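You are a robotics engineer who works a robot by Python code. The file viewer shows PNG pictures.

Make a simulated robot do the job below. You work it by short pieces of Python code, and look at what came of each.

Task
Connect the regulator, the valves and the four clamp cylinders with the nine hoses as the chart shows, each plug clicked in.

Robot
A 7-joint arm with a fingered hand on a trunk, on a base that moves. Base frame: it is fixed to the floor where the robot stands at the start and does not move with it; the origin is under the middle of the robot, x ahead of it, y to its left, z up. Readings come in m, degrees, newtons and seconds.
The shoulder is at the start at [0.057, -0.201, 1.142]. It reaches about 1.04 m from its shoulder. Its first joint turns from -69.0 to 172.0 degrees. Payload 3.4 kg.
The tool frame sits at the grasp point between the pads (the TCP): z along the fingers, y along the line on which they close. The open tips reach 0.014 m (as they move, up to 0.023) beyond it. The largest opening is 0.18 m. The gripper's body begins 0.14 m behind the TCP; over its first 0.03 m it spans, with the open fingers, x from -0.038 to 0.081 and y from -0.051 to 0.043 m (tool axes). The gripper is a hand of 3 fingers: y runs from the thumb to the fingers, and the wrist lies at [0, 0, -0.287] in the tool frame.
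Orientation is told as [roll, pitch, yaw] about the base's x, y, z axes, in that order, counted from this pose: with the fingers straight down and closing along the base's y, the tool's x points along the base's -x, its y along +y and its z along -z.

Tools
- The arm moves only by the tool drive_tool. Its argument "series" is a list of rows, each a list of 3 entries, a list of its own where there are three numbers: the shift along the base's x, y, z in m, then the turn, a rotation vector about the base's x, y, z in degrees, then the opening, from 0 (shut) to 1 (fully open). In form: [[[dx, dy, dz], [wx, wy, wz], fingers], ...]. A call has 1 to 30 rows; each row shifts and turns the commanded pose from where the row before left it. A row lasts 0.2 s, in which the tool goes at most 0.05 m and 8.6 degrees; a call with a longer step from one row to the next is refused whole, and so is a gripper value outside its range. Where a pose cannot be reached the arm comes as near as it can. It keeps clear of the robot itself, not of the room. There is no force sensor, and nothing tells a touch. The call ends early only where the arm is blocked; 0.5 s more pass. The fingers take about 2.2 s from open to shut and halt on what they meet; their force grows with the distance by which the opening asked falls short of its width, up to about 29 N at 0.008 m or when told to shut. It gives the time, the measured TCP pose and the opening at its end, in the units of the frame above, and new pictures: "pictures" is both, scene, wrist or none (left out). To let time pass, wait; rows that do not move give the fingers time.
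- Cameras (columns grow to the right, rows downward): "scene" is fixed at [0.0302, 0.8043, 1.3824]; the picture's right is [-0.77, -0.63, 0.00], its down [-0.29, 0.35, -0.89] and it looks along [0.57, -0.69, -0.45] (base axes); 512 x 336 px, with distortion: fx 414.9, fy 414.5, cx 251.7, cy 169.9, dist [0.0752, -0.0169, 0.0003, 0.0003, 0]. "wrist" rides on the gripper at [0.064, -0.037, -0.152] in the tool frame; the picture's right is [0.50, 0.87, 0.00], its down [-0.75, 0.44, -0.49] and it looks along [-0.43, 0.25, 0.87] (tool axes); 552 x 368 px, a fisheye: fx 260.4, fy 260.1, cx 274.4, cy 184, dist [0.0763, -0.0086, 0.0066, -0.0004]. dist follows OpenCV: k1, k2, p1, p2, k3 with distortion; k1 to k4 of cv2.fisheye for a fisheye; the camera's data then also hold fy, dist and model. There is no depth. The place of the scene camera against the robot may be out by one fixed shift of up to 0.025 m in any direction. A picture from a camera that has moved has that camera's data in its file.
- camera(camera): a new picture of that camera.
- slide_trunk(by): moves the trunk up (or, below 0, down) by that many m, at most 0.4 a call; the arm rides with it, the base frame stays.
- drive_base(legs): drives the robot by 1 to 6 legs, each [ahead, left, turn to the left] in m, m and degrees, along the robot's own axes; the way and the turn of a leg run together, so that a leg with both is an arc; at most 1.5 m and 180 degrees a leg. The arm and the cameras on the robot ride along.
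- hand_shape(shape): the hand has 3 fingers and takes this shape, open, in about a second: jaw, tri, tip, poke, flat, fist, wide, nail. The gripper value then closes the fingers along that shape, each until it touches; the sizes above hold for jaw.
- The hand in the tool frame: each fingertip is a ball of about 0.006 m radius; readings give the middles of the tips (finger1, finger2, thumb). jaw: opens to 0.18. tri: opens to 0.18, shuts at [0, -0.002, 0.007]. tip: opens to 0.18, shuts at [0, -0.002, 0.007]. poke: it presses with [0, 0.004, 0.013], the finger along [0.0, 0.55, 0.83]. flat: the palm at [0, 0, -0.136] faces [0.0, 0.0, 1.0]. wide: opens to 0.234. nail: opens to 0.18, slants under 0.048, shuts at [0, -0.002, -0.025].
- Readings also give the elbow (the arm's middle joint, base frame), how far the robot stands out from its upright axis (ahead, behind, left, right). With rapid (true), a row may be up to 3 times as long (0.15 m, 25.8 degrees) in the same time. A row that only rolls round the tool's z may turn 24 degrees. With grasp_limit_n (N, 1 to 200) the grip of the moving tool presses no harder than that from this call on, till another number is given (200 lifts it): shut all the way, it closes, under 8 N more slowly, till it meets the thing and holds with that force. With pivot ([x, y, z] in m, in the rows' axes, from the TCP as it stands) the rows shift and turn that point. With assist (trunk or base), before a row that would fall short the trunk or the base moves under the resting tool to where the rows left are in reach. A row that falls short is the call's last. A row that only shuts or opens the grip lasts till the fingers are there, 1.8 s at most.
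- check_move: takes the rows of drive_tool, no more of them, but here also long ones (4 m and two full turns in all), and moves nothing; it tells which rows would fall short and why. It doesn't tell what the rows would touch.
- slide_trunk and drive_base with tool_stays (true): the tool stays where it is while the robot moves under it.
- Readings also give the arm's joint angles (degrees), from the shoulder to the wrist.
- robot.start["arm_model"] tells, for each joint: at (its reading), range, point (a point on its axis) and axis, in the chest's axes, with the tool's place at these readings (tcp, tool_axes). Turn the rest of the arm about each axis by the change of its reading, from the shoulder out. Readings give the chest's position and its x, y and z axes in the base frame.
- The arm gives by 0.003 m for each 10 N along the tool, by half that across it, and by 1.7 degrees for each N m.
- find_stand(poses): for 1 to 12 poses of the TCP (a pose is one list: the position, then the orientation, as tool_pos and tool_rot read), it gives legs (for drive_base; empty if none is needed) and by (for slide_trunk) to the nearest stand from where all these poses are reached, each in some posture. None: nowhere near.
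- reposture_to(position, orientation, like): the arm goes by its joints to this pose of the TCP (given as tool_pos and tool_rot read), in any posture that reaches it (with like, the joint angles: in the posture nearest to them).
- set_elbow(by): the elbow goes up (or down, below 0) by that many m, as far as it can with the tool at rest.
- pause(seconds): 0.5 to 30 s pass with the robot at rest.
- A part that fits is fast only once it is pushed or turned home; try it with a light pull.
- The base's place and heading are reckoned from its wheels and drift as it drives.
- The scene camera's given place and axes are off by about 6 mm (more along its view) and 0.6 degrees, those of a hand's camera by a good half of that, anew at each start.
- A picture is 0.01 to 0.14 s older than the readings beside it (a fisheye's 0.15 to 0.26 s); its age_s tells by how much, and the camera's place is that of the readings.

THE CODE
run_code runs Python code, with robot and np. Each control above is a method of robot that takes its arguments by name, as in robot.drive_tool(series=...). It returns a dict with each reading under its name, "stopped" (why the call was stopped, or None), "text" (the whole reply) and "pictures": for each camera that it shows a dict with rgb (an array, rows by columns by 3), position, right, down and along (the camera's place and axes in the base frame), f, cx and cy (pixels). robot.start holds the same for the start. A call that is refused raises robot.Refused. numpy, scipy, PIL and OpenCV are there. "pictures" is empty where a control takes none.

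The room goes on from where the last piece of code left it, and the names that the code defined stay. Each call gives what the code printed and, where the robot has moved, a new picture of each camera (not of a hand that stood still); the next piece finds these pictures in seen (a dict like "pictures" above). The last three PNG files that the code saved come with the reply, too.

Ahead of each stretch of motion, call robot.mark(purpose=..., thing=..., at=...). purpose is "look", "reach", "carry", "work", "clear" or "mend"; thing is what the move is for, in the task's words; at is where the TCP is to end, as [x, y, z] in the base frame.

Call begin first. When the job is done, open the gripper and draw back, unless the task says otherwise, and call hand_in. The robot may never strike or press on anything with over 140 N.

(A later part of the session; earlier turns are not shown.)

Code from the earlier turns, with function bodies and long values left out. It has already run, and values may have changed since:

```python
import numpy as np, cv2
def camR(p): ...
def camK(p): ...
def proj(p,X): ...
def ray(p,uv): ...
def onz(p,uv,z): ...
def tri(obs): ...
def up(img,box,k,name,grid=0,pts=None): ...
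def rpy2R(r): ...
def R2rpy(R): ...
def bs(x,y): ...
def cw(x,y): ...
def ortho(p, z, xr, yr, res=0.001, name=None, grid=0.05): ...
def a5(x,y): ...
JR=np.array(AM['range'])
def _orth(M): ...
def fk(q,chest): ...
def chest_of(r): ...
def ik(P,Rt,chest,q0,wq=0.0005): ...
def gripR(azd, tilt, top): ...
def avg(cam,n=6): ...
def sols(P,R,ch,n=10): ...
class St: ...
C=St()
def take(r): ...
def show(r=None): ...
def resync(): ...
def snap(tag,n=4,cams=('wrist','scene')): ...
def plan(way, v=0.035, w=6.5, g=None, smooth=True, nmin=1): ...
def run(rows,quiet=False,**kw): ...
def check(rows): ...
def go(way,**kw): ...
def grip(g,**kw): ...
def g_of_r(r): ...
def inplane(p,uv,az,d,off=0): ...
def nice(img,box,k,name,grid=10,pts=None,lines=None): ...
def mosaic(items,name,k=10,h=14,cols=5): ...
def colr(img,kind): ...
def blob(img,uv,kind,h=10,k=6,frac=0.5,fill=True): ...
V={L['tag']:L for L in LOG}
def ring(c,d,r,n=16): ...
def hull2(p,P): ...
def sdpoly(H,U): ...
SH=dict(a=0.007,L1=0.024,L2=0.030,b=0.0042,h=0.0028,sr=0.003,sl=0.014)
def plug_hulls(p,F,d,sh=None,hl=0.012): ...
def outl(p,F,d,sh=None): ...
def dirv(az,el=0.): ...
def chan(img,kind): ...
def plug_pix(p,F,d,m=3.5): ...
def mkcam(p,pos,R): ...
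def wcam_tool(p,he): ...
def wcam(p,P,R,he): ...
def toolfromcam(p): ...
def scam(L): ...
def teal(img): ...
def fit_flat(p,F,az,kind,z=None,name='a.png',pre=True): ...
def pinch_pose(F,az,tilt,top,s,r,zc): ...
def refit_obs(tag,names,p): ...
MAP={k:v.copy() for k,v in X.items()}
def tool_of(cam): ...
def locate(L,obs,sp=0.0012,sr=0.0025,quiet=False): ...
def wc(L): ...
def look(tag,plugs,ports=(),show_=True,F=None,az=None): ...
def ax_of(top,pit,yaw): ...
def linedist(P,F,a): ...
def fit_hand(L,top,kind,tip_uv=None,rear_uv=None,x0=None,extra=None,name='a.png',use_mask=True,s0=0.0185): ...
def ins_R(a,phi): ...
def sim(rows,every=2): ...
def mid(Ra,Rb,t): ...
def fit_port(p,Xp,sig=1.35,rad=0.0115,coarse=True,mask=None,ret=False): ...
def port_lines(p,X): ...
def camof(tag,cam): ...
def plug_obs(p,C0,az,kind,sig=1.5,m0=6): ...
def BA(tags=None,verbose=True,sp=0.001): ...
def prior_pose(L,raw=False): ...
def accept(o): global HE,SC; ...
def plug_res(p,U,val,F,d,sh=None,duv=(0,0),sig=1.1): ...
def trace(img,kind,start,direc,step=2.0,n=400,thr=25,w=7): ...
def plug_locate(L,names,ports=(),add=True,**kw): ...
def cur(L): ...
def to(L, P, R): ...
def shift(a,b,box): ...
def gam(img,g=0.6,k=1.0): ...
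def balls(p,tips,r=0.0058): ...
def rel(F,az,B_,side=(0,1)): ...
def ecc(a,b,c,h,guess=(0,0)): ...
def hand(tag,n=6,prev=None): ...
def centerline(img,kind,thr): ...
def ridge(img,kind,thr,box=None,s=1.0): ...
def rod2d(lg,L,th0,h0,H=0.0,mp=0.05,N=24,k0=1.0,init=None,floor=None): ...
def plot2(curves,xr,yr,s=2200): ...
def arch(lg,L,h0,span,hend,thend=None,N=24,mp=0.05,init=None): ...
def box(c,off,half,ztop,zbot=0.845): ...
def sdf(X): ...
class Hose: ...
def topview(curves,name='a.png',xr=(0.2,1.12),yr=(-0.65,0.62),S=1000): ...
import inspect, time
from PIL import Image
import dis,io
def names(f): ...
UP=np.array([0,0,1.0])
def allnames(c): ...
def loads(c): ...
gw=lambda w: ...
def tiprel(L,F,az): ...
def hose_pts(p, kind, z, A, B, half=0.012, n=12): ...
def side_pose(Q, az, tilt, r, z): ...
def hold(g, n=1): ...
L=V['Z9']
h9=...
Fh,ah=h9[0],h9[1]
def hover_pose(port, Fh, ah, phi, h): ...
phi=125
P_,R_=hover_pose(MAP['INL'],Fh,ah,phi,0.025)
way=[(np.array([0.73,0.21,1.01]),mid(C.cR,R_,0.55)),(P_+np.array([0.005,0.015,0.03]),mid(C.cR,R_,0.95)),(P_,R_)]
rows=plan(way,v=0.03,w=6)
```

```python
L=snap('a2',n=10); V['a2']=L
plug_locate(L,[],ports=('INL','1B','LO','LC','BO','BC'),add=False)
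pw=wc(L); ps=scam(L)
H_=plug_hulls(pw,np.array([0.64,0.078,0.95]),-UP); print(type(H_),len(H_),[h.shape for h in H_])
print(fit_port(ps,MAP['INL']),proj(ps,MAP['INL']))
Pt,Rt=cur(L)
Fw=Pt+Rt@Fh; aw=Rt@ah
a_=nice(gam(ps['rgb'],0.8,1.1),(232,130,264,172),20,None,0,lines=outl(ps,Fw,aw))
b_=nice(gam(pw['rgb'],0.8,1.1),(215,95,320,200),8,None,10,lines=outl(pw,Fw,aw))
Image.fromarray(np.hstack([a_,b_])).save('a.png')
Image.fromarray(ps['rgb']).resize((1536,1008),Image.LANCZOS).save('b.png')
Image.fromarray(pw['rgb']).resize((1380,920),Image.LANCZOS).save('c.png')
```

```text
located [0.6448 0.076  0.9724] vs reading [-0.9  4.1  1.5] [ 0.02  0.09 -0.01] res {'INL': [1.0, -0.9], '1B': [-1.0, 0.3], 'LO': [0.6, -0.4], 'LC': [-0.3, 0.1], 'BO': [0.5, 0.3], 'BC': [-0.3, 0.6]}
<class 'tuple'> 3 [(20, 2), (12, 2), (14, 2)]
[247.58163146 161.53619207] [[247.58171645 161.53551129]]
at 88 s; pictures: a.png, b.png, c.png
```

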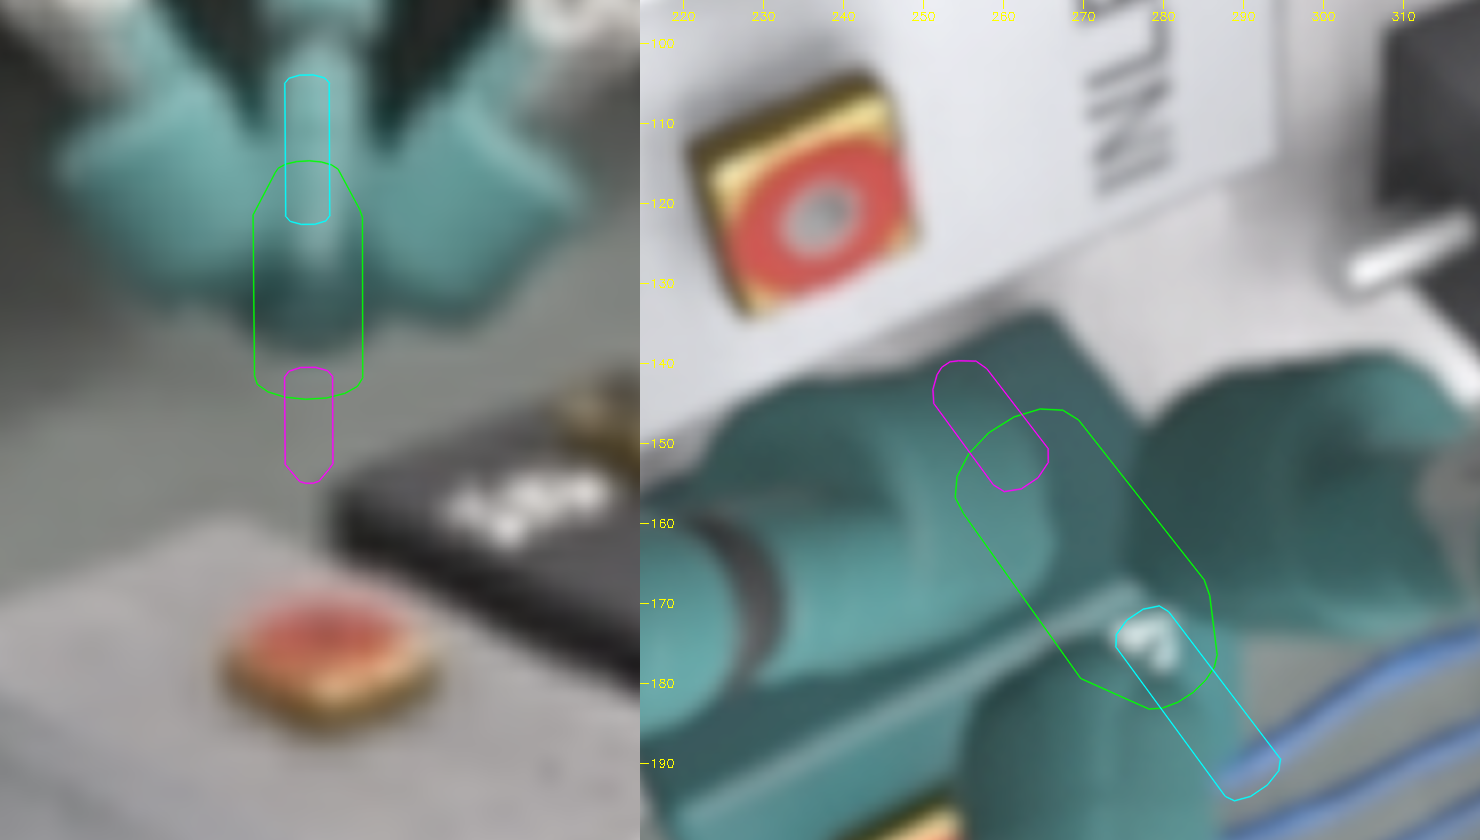

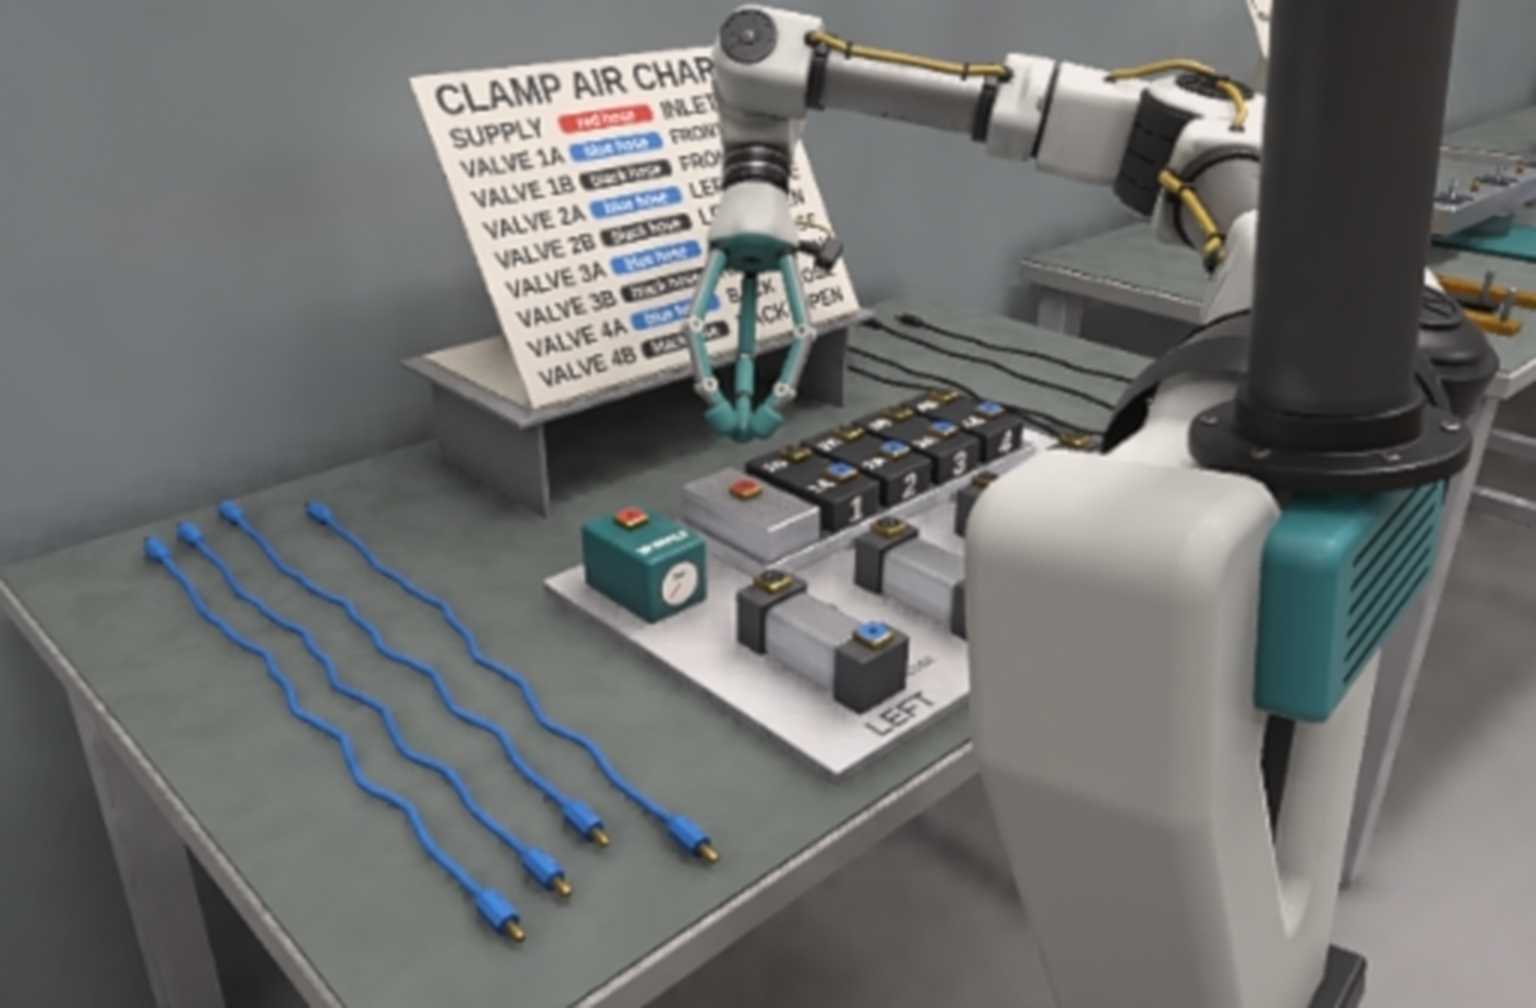

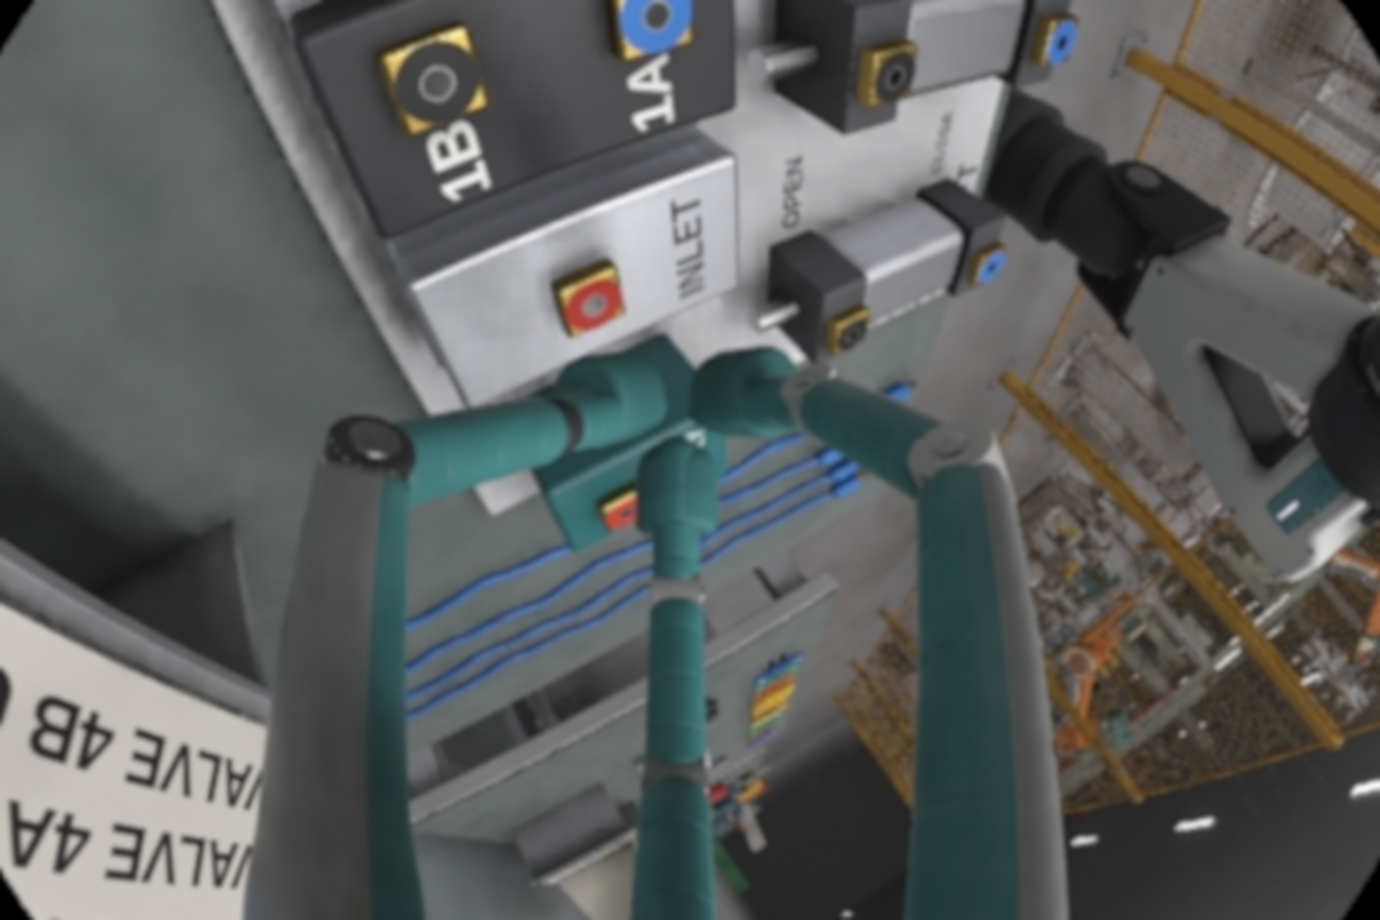

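```python
print(C.tips*1e3)
r_=robot.camera(camera='wrist'); 
L=snap('a3',n=8); V['a3']=L
pw=wc(L); ps=scam(L)
a_=nice(gam(pw['rgb'],0.6,1.3),(370,0,552,184),5,None,20)
b_=nice(gam(ps['rgb'],0.6,1.2),(250,200,512,336),5,'b.png',20)
Image.fromarray(a_).save('a.png')
nice(gam(V['a1']['scene']['rgb'],0.8,1.1),(200,100,420,336),4,'c.png',20)
print(V['a1']['wrist']['rgb'].shape, r_['text'])
```

```text
[[ 10.5   5.9   6.1]
 [-10.1   5.6   6.7]
 [ -0.4  -9.6   5.9]]
(368, 552, 3) taken
at 88 s; pictures: b.png, a.png, c.png
```

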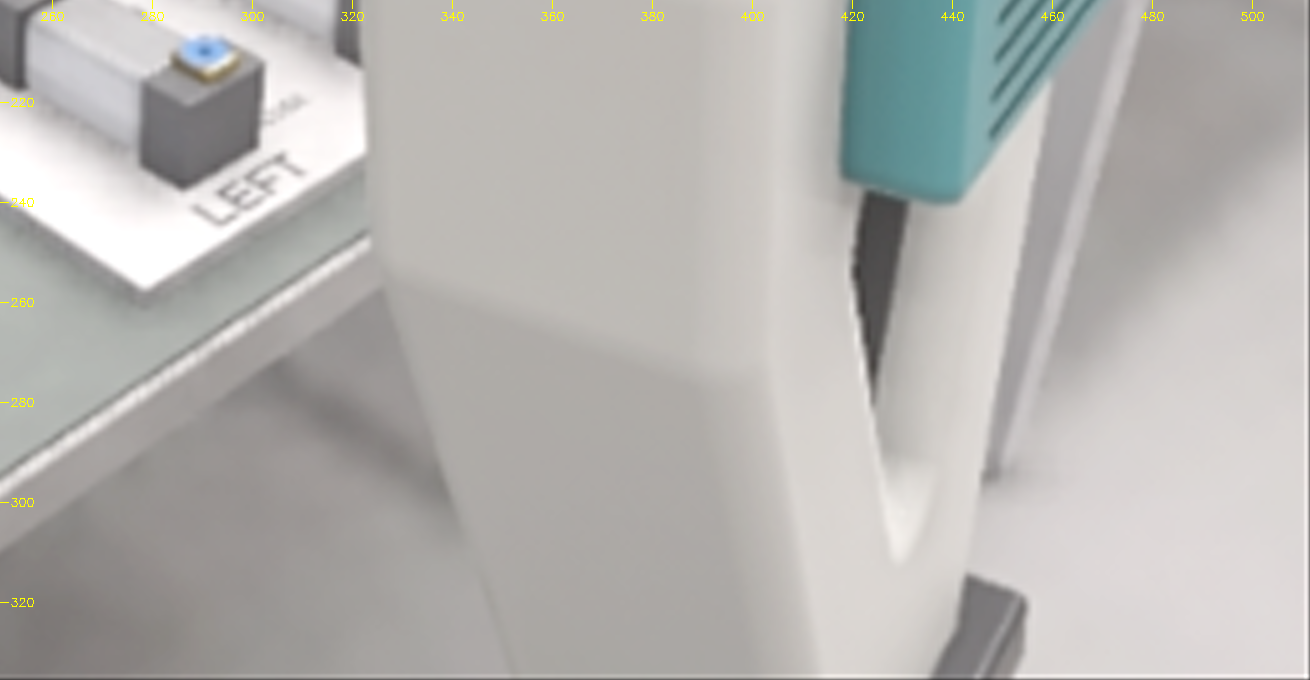

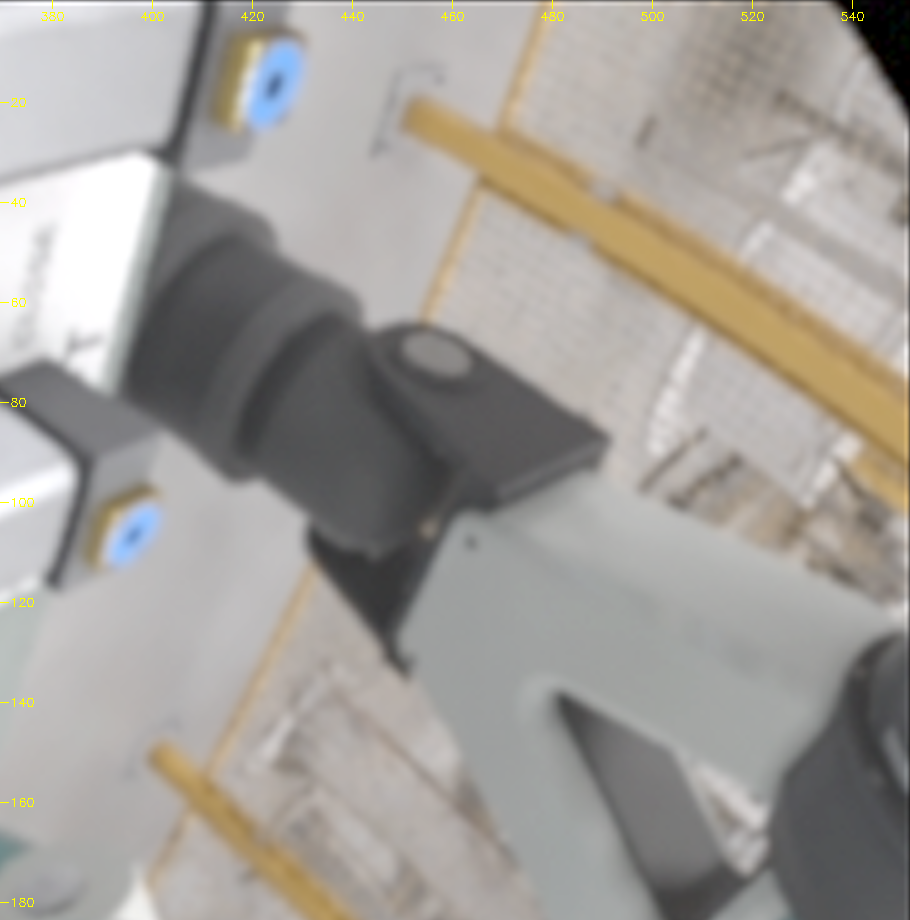

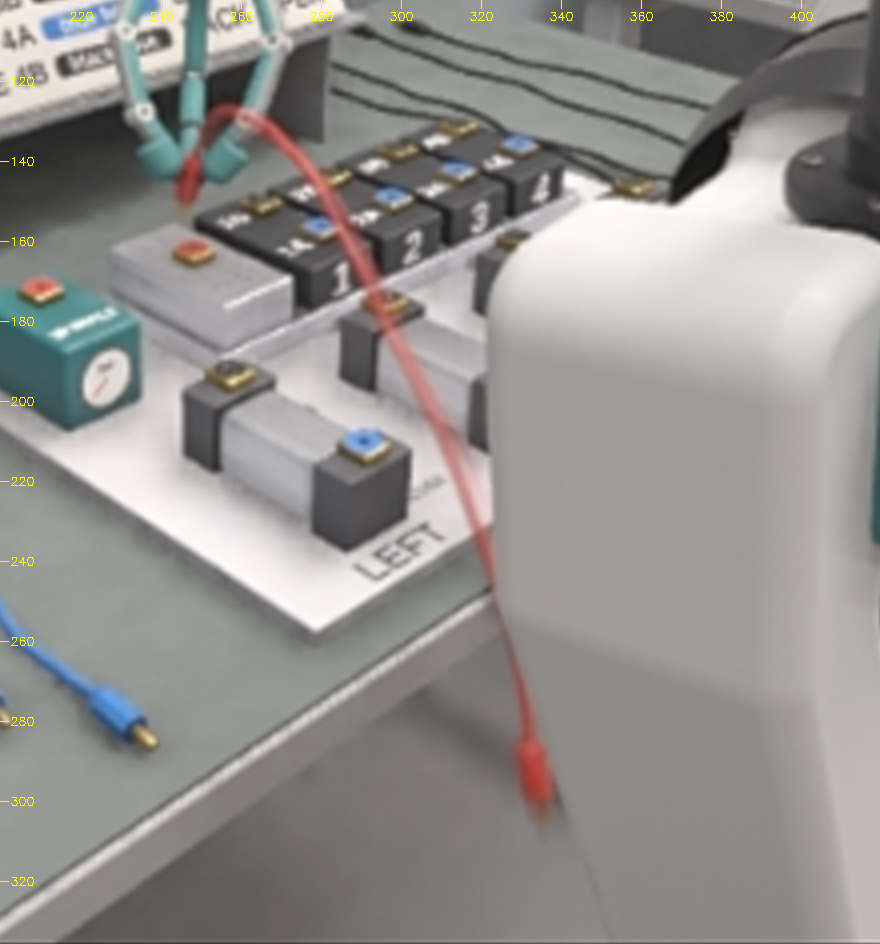

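```python
way=[(np.array([0.55,0.03,1.03]),gripR(-45,-20,'th'),0.25),(np.array([0.33,-0.06,1.02]),gripR(-30,-5,'th'),0.6)]
rows=plan(way,v=0.045,w=7)
sim(rows,every=3); print(check(rows))
```

```text
0 [0.627 0.064 0.984] [ 113.   63.  -94.   90.  133. -103.  -96.] 0.0 0.0 elb [ 0.37 -0.16  1.19] wr [ 0.72 -0.07  1.22]
3 [0.533 0.023 1.027] [ 123.   75.  -90.  115.  127. -110.  -87.] 0.0 0.0 elb [ 0.29 -0.2   1.19] wr [ 0.6  -0.04  1.3 ]
6 [ 0.423 -0.022  1.024] [  93.   94.  -51.  134.  128. -115.  -93.] 1.5 0.3 elb [ 0.17 -0.22  1.16] wr [ 0.47 -0.06  1.31]
9 [ 0.33 -0.06  1.02] [  98.  113.  -49.  144.  131. -115. -109.] 1.4 0.2 elb [ 0.04 -0.2   1.16] wr [ 0.35 -0.07  1.31]
every row is in reach
fingertips at the last pose, as now bent (base frame): [[0.319, -0.063, 1.013], [0.328, -0.047, 1.013], [0.336, -0.063, 1.012]]
at 88 s; pictures: scene, wrist
```

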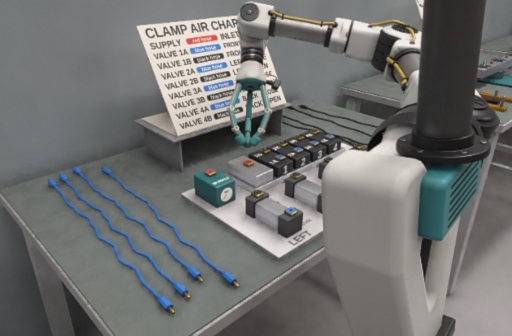

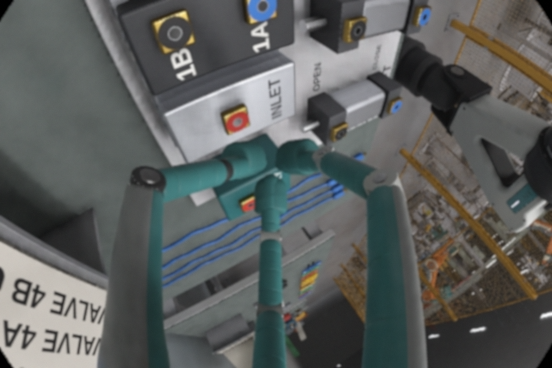

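```python
way=[(np.array([0.55,0.02,1.02]),gripR(-60,-20,'th'),0.25),(np.array([0.385,-0.10,1.0]),gripR(-65,-6,'th'),0.6)]
rows=plan(way,v=0.045,w=7)
sim(rows,every=3); print(check(rows))
robot.mark(purpose='mend',thing='fallen red hose',at=[0.385,-0.10,1.0])
run(rows+hold(0.6,1),grasp_limit_n=200)
L=snap('a4',n=4); V['a4']=L
nice(gam(L['wrist']['rgb'],0.8,1.1),(0,0,552,368),3,'a.png',50);
```

```text
0 [0.628 0.063 0.982] [ 113.   63.  -94.   91.  133. -102.  -95.] 0.0 0.0 elb [ 0.37 -0.17  1.19] wr [ 0.72 -0.08  1.22]
3 [0.54  0.012 1.016] [ 123.   79.  -91.  116.  125. -106.  -75.] 0.0 0.0 elb [ 0.26 -0.21  1.18] wr [ 0.59 -0.07  1.29]
6 [ 0.437 -0.062  1.006] [ 124.   98.  -84.  130.  121. -115.  -74.] 0.1 0.0 elb [ 0.15 -0.22  1.13] wr [ 0.46 -0.11  1.29]
8 [ 0.385 -0.1    1.   ] [ 110.  109.  -68.  136.  119. -115.  -80.] 0.0 0.0 elb [ 0.08 -0.21  1.13] wr [ 0.4  -0.13  1.29]
every row is in reach
fingertips at the last pose, as now bent (base frame): [[0.373, -0.097, 0.993], [0.389, -0.089, 0.993], [0.387, -0.106, 0.992]]
t 90.7 stopped None pos [0.3827, -0.0997, 0.999] rot [5.9, -0.1, 24.9] w 0.1077 | err mm [-2.3  0.3 -1. ] deg [-0.05 -0.13 -0.1 ]
   q [113.1, 108.8, -71.8, 136.4, 118.3, -115.4, -79.8] elbow [0.0762, -0.2078, 1.1244] tip r [59.9 61.  60.4] z [8.1 6.7 7.5]
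at 91 s; pictures: scene, wrist, a.png
```

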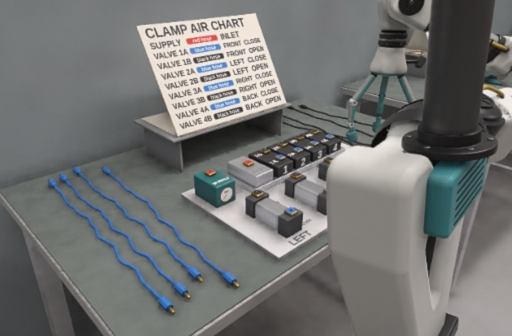

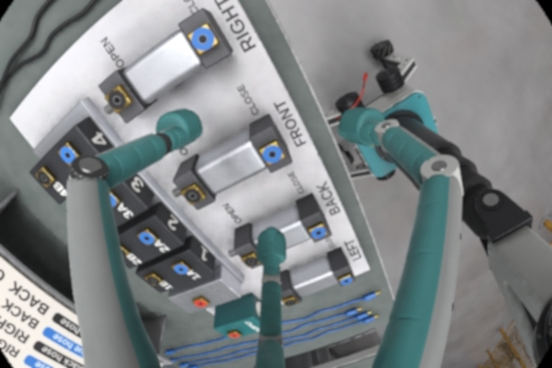

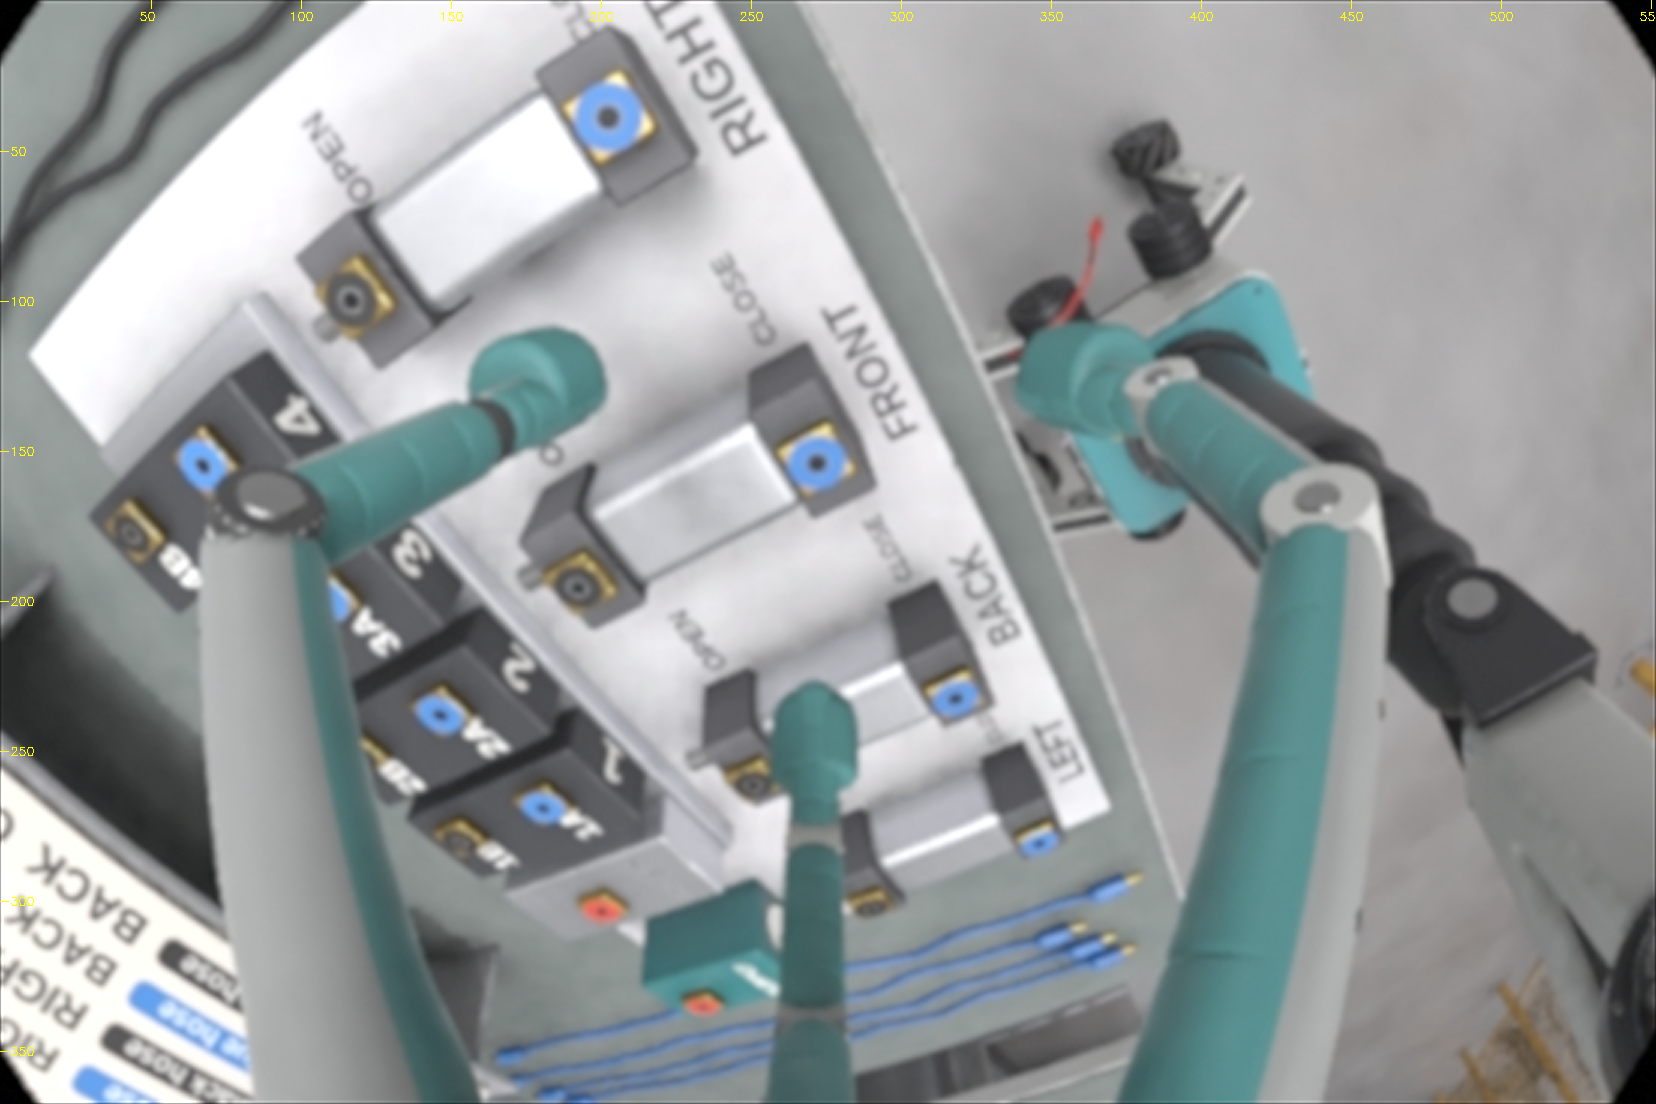

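```python
L=snap('a5',n=12); V['a5']=L
pw=wc(L)
nice(gam(pw['rgb'],0.7,1.1),(310,30,450,190),7,'a.png',10)
print(pw['position'])
for uv in [(365,76),(363,90),(356,103),(350,108),(338,118),(382,48),(388,80),(348,100),(420,92),(380,177),(350,175),(329,120)]:
    print(uv,[onz(pw,uv,z).round(3)[:2].tolist() for z in (0.0,0.1,0.2,0.3)])
print(C.r['text'])
```

```text
[ 0.34387158 -0.17620265  1.14807912]
(365, 76) [[[0.014, 0.26, 0.0]], [[0.042, 0.222, 0.1]], [[0.071, 0.184, 0.2]], [[0.1, 0.146, 0.3]]]
(363, 90) [[[0.053, 0.313, 0.0]], [[0.078, 0.271, 0.1]], [[0.104, 0.228, 0.2]], [[0.129, 0.185, 0.3]]]
(356, 103) [[[0.112, 0.35, 0.0]], [[0.132, 0.304, 0.1]], [[0.153, 0.258, 0.2]], [[0.173, 0.212, 0.3]]]
(350, 108) [[[0.149, 0.355, 0.0]], [[0.166, 0.308, 0.1]], [[0.183, 0.262, 0.2]], [[0.2, 0.216, 0.3]]]
(338, 118) [[[0.223, 0.364, 0.0]], [[0.233, 0.317, 0.1]], [[0.244, 0.27, 0.2]], [[0.255, 0.223, 0.3]]]
(382, 48) [[[-0.12, 0.19, 0.0]], [[-0.08, 0.158, 0.1]], [[-0.039, 0.126, 0.2]], [[0.001, 0.094, 0.3]]]
(388, 80) [[[-0.079, 0.339, 0.0]], [[-0.043, 0.294, 0.1]], [[-0.006, 0.249, 0.2]], [[0.031, 0.204, 0.3]]]
(348, 100) [[[0.139, 0.314, 0.0]], [[0.157, 0.272, 0.1]], [[0.174, 0.229, 0.2]], [[0.192, 0.186, 0.3]]]
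(420, 92) [[[-0.212, 0.488, 0.0]], [[-0.164, 0.43, 0.1]], [[-0.115, 0.373, 0.2]], [[-0.067, 0.315, 0.3]]]
(380, 177) [[[0.179, 0.812, 0.0]], [[0.193, 0.726, 0.1]], [[0.208, 0.64, 0.2]], [[0.222, 0.554, 0.3]]]
(350, 175) [[[0.319, 0.687, 0.0]], [[0.321, 0.612, 0.1]], [[0.323, 0.537, 0.2]], [[0.326, 0.462, 0.3]]]
(329, 120) [[[0.265, 0.347, 0.0]], [[0.271, 0.301, 0.1]], [[0.278, 0.256, 0.2]], [[0.285, 0.21, 0.3]]]
t: 90.7
tool_pos: [0.3827, -0.0997, 0.999]
tool_rot: [5.9, -0.1, 24.9]
gripper_width: 0.1077
shape: jaw
fingertips: [[0.0516, 0.0305, 0.0081], [-0.0529, 0.0303, 0.0067], [-0.0003, -0.0604, 0.0075]]
joint angles: [113.1, 108.8, -71.8, 136.4, 118.3, -115.4, -79.8]
elbow: [0.0762, -0.2078, 1.1244]
joints allow a turn about the tool's z of: [260.0, -90.0]
trunk travel left (down, up): [-0.25, 0.292]
robot x, y, heading: [0.1109, 0.3701, 0.5]
stands out: [0.334, 0.278, 0.258, 0.656]
chest position: [0.1468, 0.362, 1.1463]
chest axes: [[0.9925, 0.0067, -0.1225], [-0.006, 1.0, 0.006], [0.1225, -0.0052, 0.9925]]
at 91 s; pictures: a.png
```

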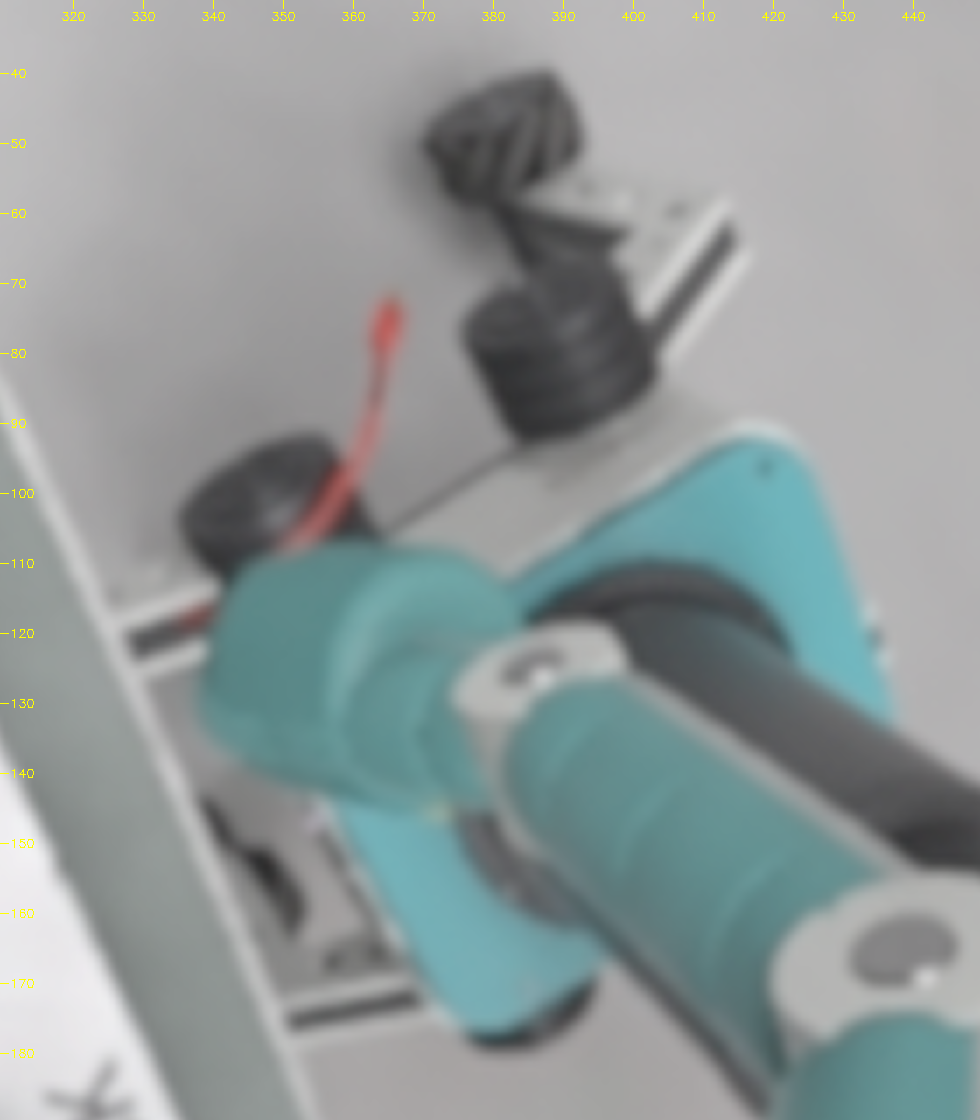

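```python
for azz in (-30,-65,-100):
    way=[(np.array([0.27,-0.18,0.97]),gripR((azz-65)/2,0,'th')),(np.array([0.15,-0.20,0.80]),gripR(azz,0,'th')),(np.array([0.14,-0.10,0.5]),gripR(azz,0,'th'))]
    rows=plan(way,v=0.048,w=7)
    print(azz,len(rows)); sim(rows,every=3); print(check(rows))
```

```text
-30 15
0 [ 0.362 -0.116  0.994] [ 110.  113.  -70.  137.  116. -115.  -87.] 0.0 0.0 elb [ 0.05 -0.21  1.12] wr [ 0.37 -0.14  1.28]
3 [ 0.257 -0.18   0.948] [ 112.  135.  -76.  142.  103. -114. -125.] 0.0 0.0 elb [-0.08 -0.14  1.08] wr [ 0.26 -0.18  1.23]
6 [ 0.175 -0.196  0.834] [  60.  147.  -90.  142.   94.  -55. -153.] 13.8 2.1 elb [-0.08 -0.08  1.33] wr [ 0.17 -0.2   1.12]
9 [ 0.147 -0.168  0.704] [  61.  139. -120.  141.   58.  -36. -139.] 0.1 0.0 elb [-0.06 -0.12  1.29] wr [ 0.15 -0.17  0.99]
12 [ 0.142 -0.123  0.568] [  64.  114. -147.  126.    5.  -24.  -84.] 1.0 0.2 elb [ 0.04 -0.2   1.19] wr [ 0.14 -0.12  0.85]
14 [ 0.14 -0.1   0.5 ] [  52.   93. -147.  112.  -30.  -23.  -34.] 0.2 0.0 elb [ 0.14 -0.22  1.13] wr [ 0.14 -0.1   0.79]
would fall short: row 6, 7, 8, 9, 10, 11, 12, 13, 14, 15 (row 6: joint 2, 4 at its end (1 is at the shoulder); short by 0.016 m and 1.0 degrees; another posture of the arm reaches the last pose; with assist the robot looks for a place from which the rows are in reach)
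fingertips at the last pose, as now bent (base frame): [[0.086, -0.128, 0.491], [0.138, -0.038, 0.492], [0.19, -0.128, 0.493]]
-65 15
0 [ 0.362 -0.116  0.994] [ 110.  113.  -71.  137.  116. -115.  -84.] 0.0 0.0 elb [ 0.05 -0.21  1.12] wr [ 0.37 -0.14  1.28]
3 [ 0.257 -0.18   0.948] [ 112.  135.  -75.  142.  104. -114. -106.] 0.0 0.0 elb [-0.08 -0.13  1.09] wr [ 0.26 -0.18  1.23]
6 [ 0.175 -0.196  0.834] [  60.  147.  -90.  142.   94.  -55. -121.] 13.8 2.1 elb [-0.08 -0.08  1.33] wr [ 0.17 -0.2   1.12]
9 [ 0.147 -0.168  0.704] [  61.  139. -120.  141.   58.  -36. -104.] 0.1 0.0 elb [-0.06 -0.12  1.29] wr [ 0.15 -0.17  0.99]
12 [ 0.142 -0.123  0.568] [  64.  114. -147.  126.    5.  -24.  -49.] 1.0 0.2 elb [ 0.04 -0.2   1.19] wr [ 0.14 -0.12  0.85]
14 [ 0.14 -0.1   0.5 ] [  52.   93. -147.  112.  -30.  -23.    1.] 0.2 0.0 elb [ 0.14 -0.22  1.13] wr [ 0.14 -0.1   0.79]
would fall short: row 6, 7, 8, 9, 10, 11, 12, 13, 14, 15 (row 6: joint 2, 4 at its end (1 is at the shoulder); short by 0.015 m and 0.0 degrees; another posture of the arm reaches the last pose; with assist the robot looks for a place from which the rows are in reach)
fingertips at the last pose, as now bent (base frame): [[0.078, -0.093, 0.491], [0.173, -0.049, 0.492], [0.163, -0.152, 0.493]]
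-100 15
0 [ 0.362 -0.116  0.994] [ 111.  113.  -71.  137.  116. -115.  -81.] 0.0 0.0 elb [ 0.05 -0.21  1.12] wr [ 0.37 -0.14  1.28]
3 [ 0.257 -0.18   0.948] [ 111.  135.  -75.  142.  104. -113.  -86.] 0.0 0.0 elb [-0.08 -0.13  1.09] wr [ 0.26 -0.18  1.23]
6 [ 0.175 -0.196  0.834] [ 59. 147. -90. 142.  94. -55. -90.] 13.8 2.1 elb [-0.08 -0.08  1.33] wr [ 0.17 -0.2   1.12]
9 [ 0.147 -0.168  0.704] [  61.  139. -120.  141.   58.  -36.  -69.] 0.1 0.0 elb [-0.06 -0.12  1.29] wr [ 0.15 -0.17  0.99]
12 [ 0.142 -0.123  0.568] [  64.  114. -147.  126.    5.  -24.  -14.] 1.0 0.2 elb [ 0.04 -0.2   1.19] wr [ 0.14 -0.12  0.85]
14 [ 0.14 -0.1   0.5 ] [  52.   93. -147.  112.  -30.  -23.   36.] 0.2 0.0 elb [ 0.14 -0.22  1.13] wr [ 0.14 -0.1   0.79]
would fall short: row 6, 7, 8, 9, 10, 11, 12, 13, 14, 15 (row 6: joint 2, 4, 6 at its end (1 is at the shoulder); short by 0.014 m and 1.0 degrees; another posture of the arm reaches the last pose; with assist the robot looks for a place from which the rows are in reach)
fingertips at the last pose, as now bent (base frame): [[0.092, -0.059, 0.491], [0.195, -0.078, 0.492], [0.128, -0.157, 0.493]]
at 91 s; pictures: scene, wrist
```

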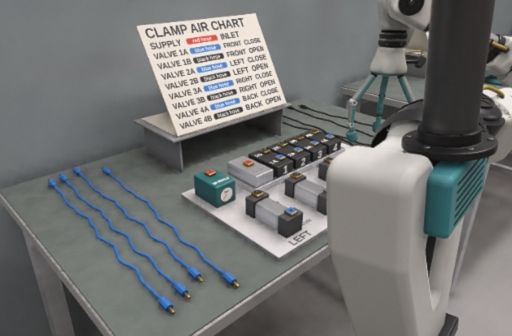

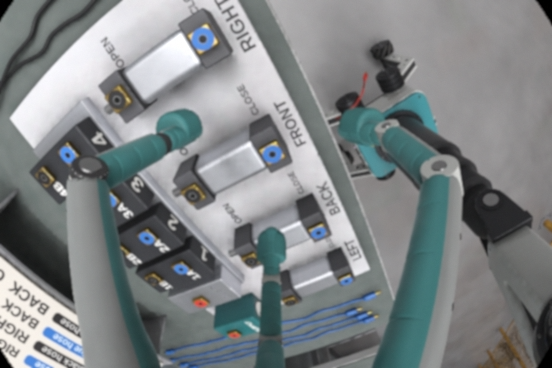

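```python
azz=-45
way=[(np.array([0.28,-0.23,0.97]),gripR(-55,0,'th')),(np.array([0.14,-0.31,0.82]),gripR(azz,0,'th')),(np.array([0.12,-0.24,0.62]),gripR(azz,0,'th')),(np.array([0.12,-0.05,0.42]),gripR(azz,0,'th'))]
rows=plan(way,v=0.048,w=7)
print(azz,len(rows)); sim(rows,every=3); print(check(rows))
for P_ in ([0.12,-0.05,0.42],[0.05,0.18,0.16],[0.05,0.2,0.08],[0.1,0.1,0.02]):
    print(P_,robot.find_stand(poses=[P_+list(R2rpy(gripR(-45,0,'th')))])['text'])
```

```text
-45 20
0 [ 0.368 -0.121  0.995] [ 110.  112.  -71.  136.  116. -115.  -86.] 0.0 0.0 elb [ 0.05 -0.21  1.13] wr [ 0.38 -0.14  1.28]
3 [ 0.285 -0.221  0.968] [ 110.  128.  -74.  133.  102. -114. -118.] 0.0 0.0 elb [-0.04 -0.16  1.1 ] wr [ 0.29 -0.22  1.25]
6 [ 0.197 -0.278  0.881] [ 111.  142.  -87.  129.   88. -106. -145.] 0.0 0.0 elb [-0.11 -0.1   1.07] wr [ 0.2  -0.28  1.17]
9 [ 0.135 -0.294  0.774] [  89.  147. -104.  124.   85.  -71. -157.] 0.1 0.0 elb [-0.14 -0.08  1.18] wr [ 0.14 -0.29  1.06]
12 [ 0.123 -0.247  0.644] [  98.  147. -127.  124.   66.  -60. -151.] 0.0 0.0 elb [-0.14 -0.07  1.12] wr [ 0.12 -0.25  0.93]
15 [ 0.12  -0.161  0.537] [ 106.  147. -147.  122.   51.  -54. -143.] 15.8 2.4 elb [-0.14 -0.06  1.07] wr [ 0.12 -0.16  0.82]
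18 [ 0.12  -0.069  0.44 ] [ 112.  147. -147.  116.   66.  -59. -154.] 109.0 13.2 elb [-0.13 -0.06  1.03] wr [ 0.12 -0.07  0.73]
19 [ 0.12 -0.05  0.42] [ 113.  147. -147.  115.   68.  -60. -156.] 130.5 15.1 elb [-0.13 -0.06  1.03] wr [ 0.12 -0.05  0.71]
would fall short: row 16, 17, 18, 19, 20 (row 16: joint 2, 3 at its end (1 is at the shoulder); short by 0.026 m and 0.0 degrees; another posture of the arm reaches the last pose; with assist the robot looks for a place from which the rows are in reach)
fingertips at the last pose, as now bent (base frame): [[0.06, -0.063, 0.411], [0.134, 0.01, 0.412], [0.16, -0.09, 0.413]]
[0.12, -0.05, 0.42] legs: []
by: 0.0
[0.05, 0.18, 0.16] legs: [[-0.075, 0.075, 0.0]]
by: -0.1
[0.05, 0.2, 0.08] legs: [[-0.075, 0.075, 0.0]]
by: -0.2
[0.1, 0.1, 0.02] legs: []
by: -0.2
at 91 s; pictures: scene, wrist
```

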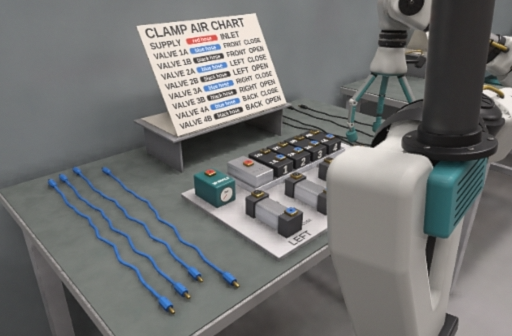

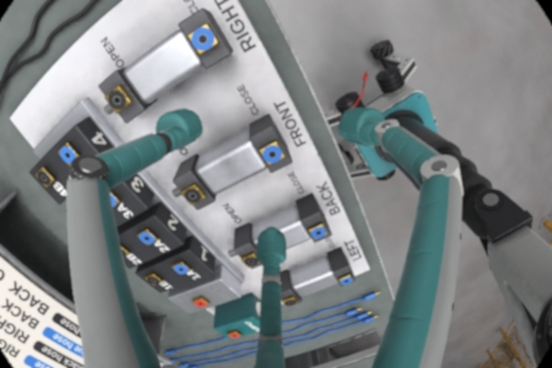

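```python
way=[(np.array([0.27,-0.24,0.97]),gripR(-55,3,'th')),(np.array([0.13,-0.33,0.80]),gripR(-45,12,'th'))]
rows=plan(way,v=0.048,w=7)
print(check(rows))
run(rows+hold(0.6,1))
L=snap('a6',n=8); V['a6']=L
nice(gam(L['wrist']['rgb'],0.8,1.1),(0,0,552,368),3,'a.png',50);
```

```text
would fall short: row 8, 9, 10 (row 8: joint 2, 6 at its end (1 is at the shoulder); short by 0.046 m and 3.0 degrees; another posture of the arm reaches the last pose; with assist the robot looks for a place from which the rows are in reach)
fingertips at the last pose, as now bent (base frame): [[0.072, -0.345, 0.785], [0.145, -0.271, 0.786], [0.171, -0.37, 0.805]]
t 93.7 stopped None pos [0.1966, -0.2847, 0.8863] rot [-7.5, -0.2, 39.9] w 0.108 | err mm [66.6 45.3 86.3] deg [ 3.46  2.89 -5.09]
   q [128.6, 146.7, -87.7, 132.8, 78.2, -115.6, -148.3] elbow [-0.0899, -0.0727, 0.986] tip r [59.9 61.  60.4] z [8.1 6.7 7.5]
at 94 s; pictures: scene, wrist, a.png
```

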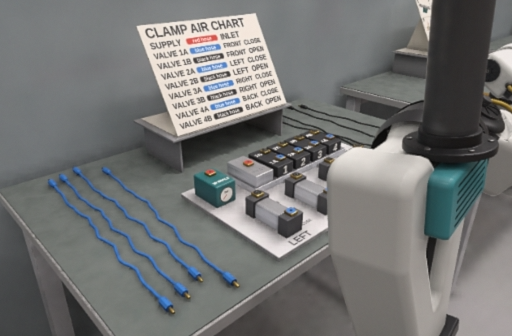

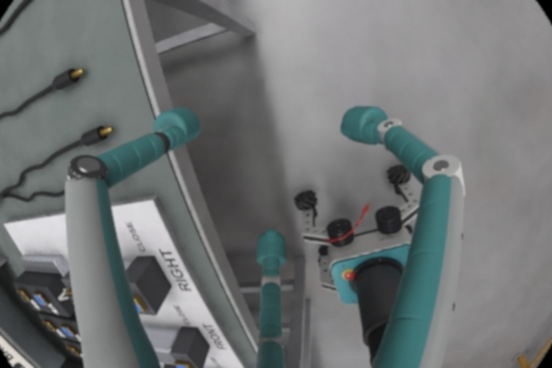

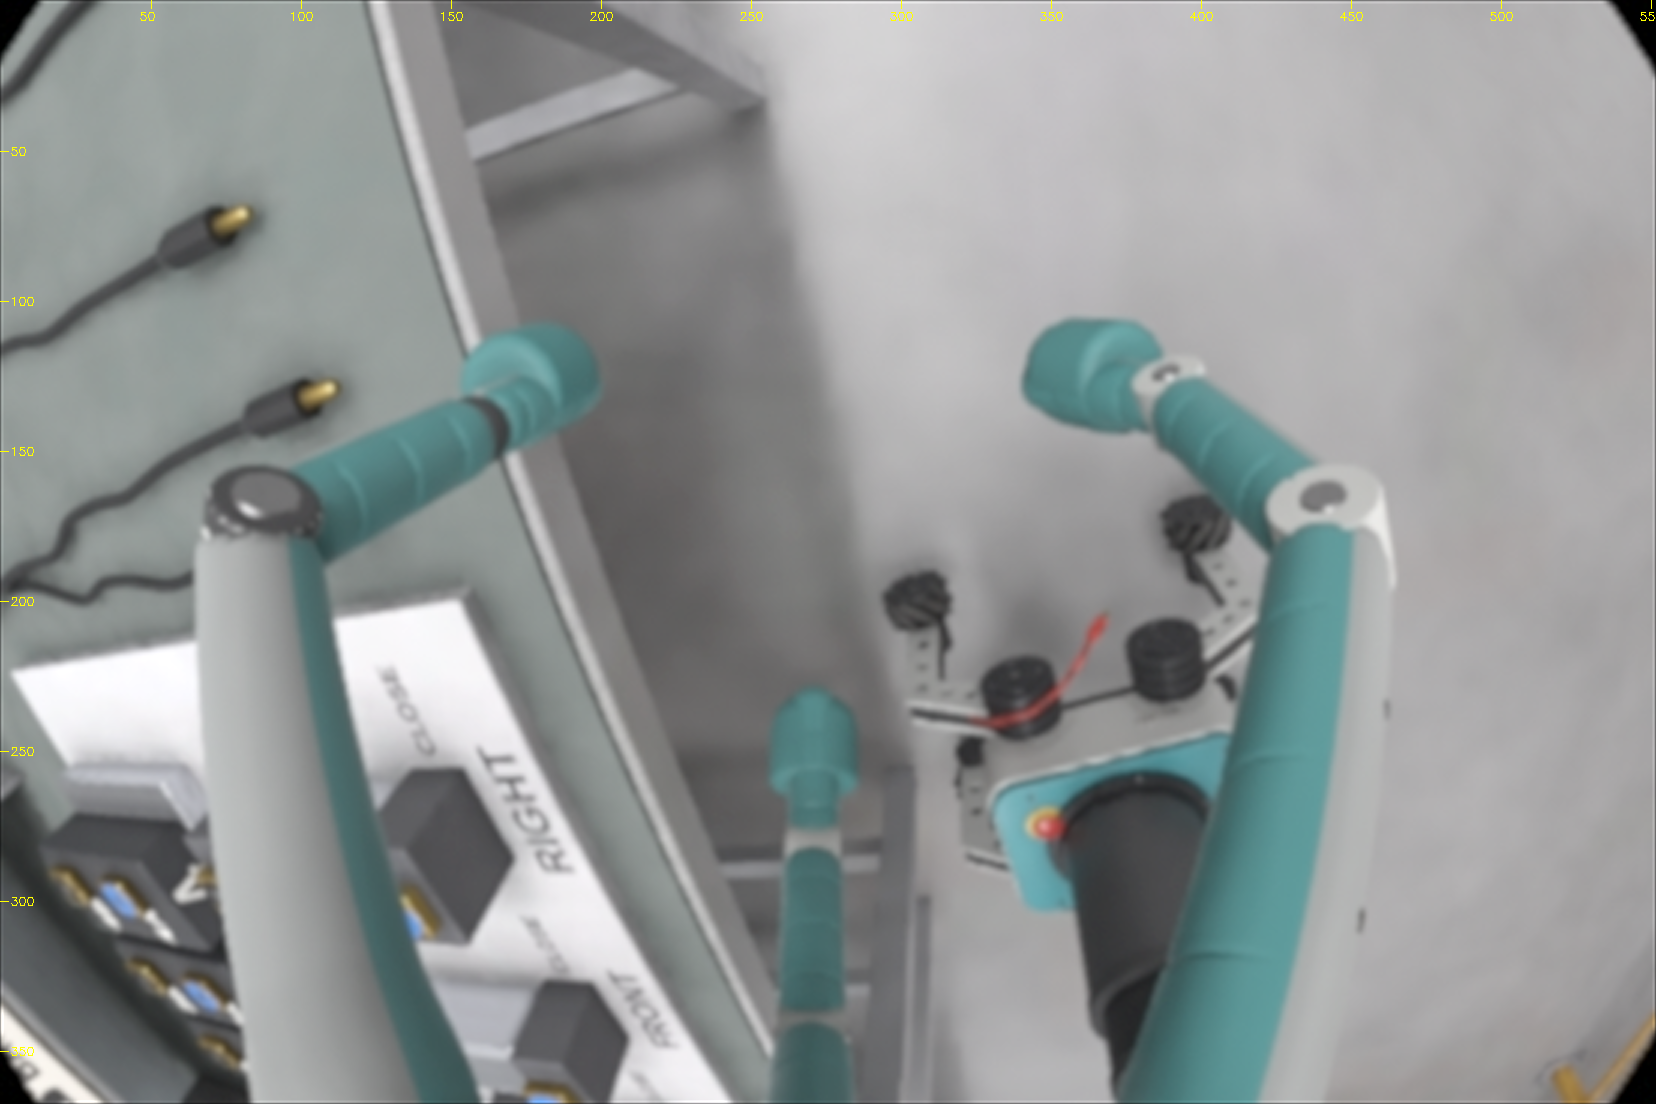

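```python
print(C.r['text'][:700]); resync()
L=snap('a6',n=14); V['a6']=L
p6=wc(L); p5=wc(V['a5'])
nice(gam(p6['rgb'],0.7,1.1),(285,170,420,290),9,'a.png',10)
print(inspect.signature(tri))
print(tri([(p5,(365,76)),(p6,(365.7,209))]))
for a5_,a6_ in [((382,48),(398,174)),((389,76),(388,215)),((346,98),(339,227))]:
    print(tri([(p5,a5_),(p6,a6_)]))
```

```text
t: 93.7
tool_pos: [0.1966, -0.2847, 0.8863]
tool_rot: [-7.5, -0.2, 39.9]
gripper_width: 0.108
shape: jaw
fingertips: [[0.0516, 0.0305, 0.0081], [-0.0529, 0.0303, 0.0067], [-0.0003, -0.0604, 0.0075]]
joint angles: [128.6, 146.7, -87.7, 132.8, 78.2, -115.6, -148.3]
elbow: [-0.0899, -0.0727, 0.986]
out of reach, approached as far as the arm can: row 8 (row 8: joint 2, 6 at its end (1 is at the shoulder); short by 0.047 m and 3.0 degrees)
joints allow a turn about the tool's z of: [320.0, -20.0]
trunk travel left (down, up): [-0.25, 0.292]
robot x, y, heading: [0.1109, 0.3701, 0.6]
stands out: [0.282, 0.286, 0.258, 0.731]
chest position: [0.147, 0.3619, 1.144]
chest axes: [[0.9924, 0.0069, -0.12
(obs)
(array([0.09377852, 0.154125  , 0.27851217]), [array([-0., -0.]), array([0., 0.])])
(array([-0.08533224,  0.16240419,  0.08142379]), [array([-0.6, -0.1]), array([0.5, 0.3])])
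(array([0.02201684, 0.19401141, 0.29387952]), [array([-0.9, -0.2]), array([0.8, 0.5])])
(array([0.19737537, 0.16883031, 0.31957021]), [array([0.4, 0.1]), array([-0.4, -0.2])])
at 94 s; pictures: a.png
```

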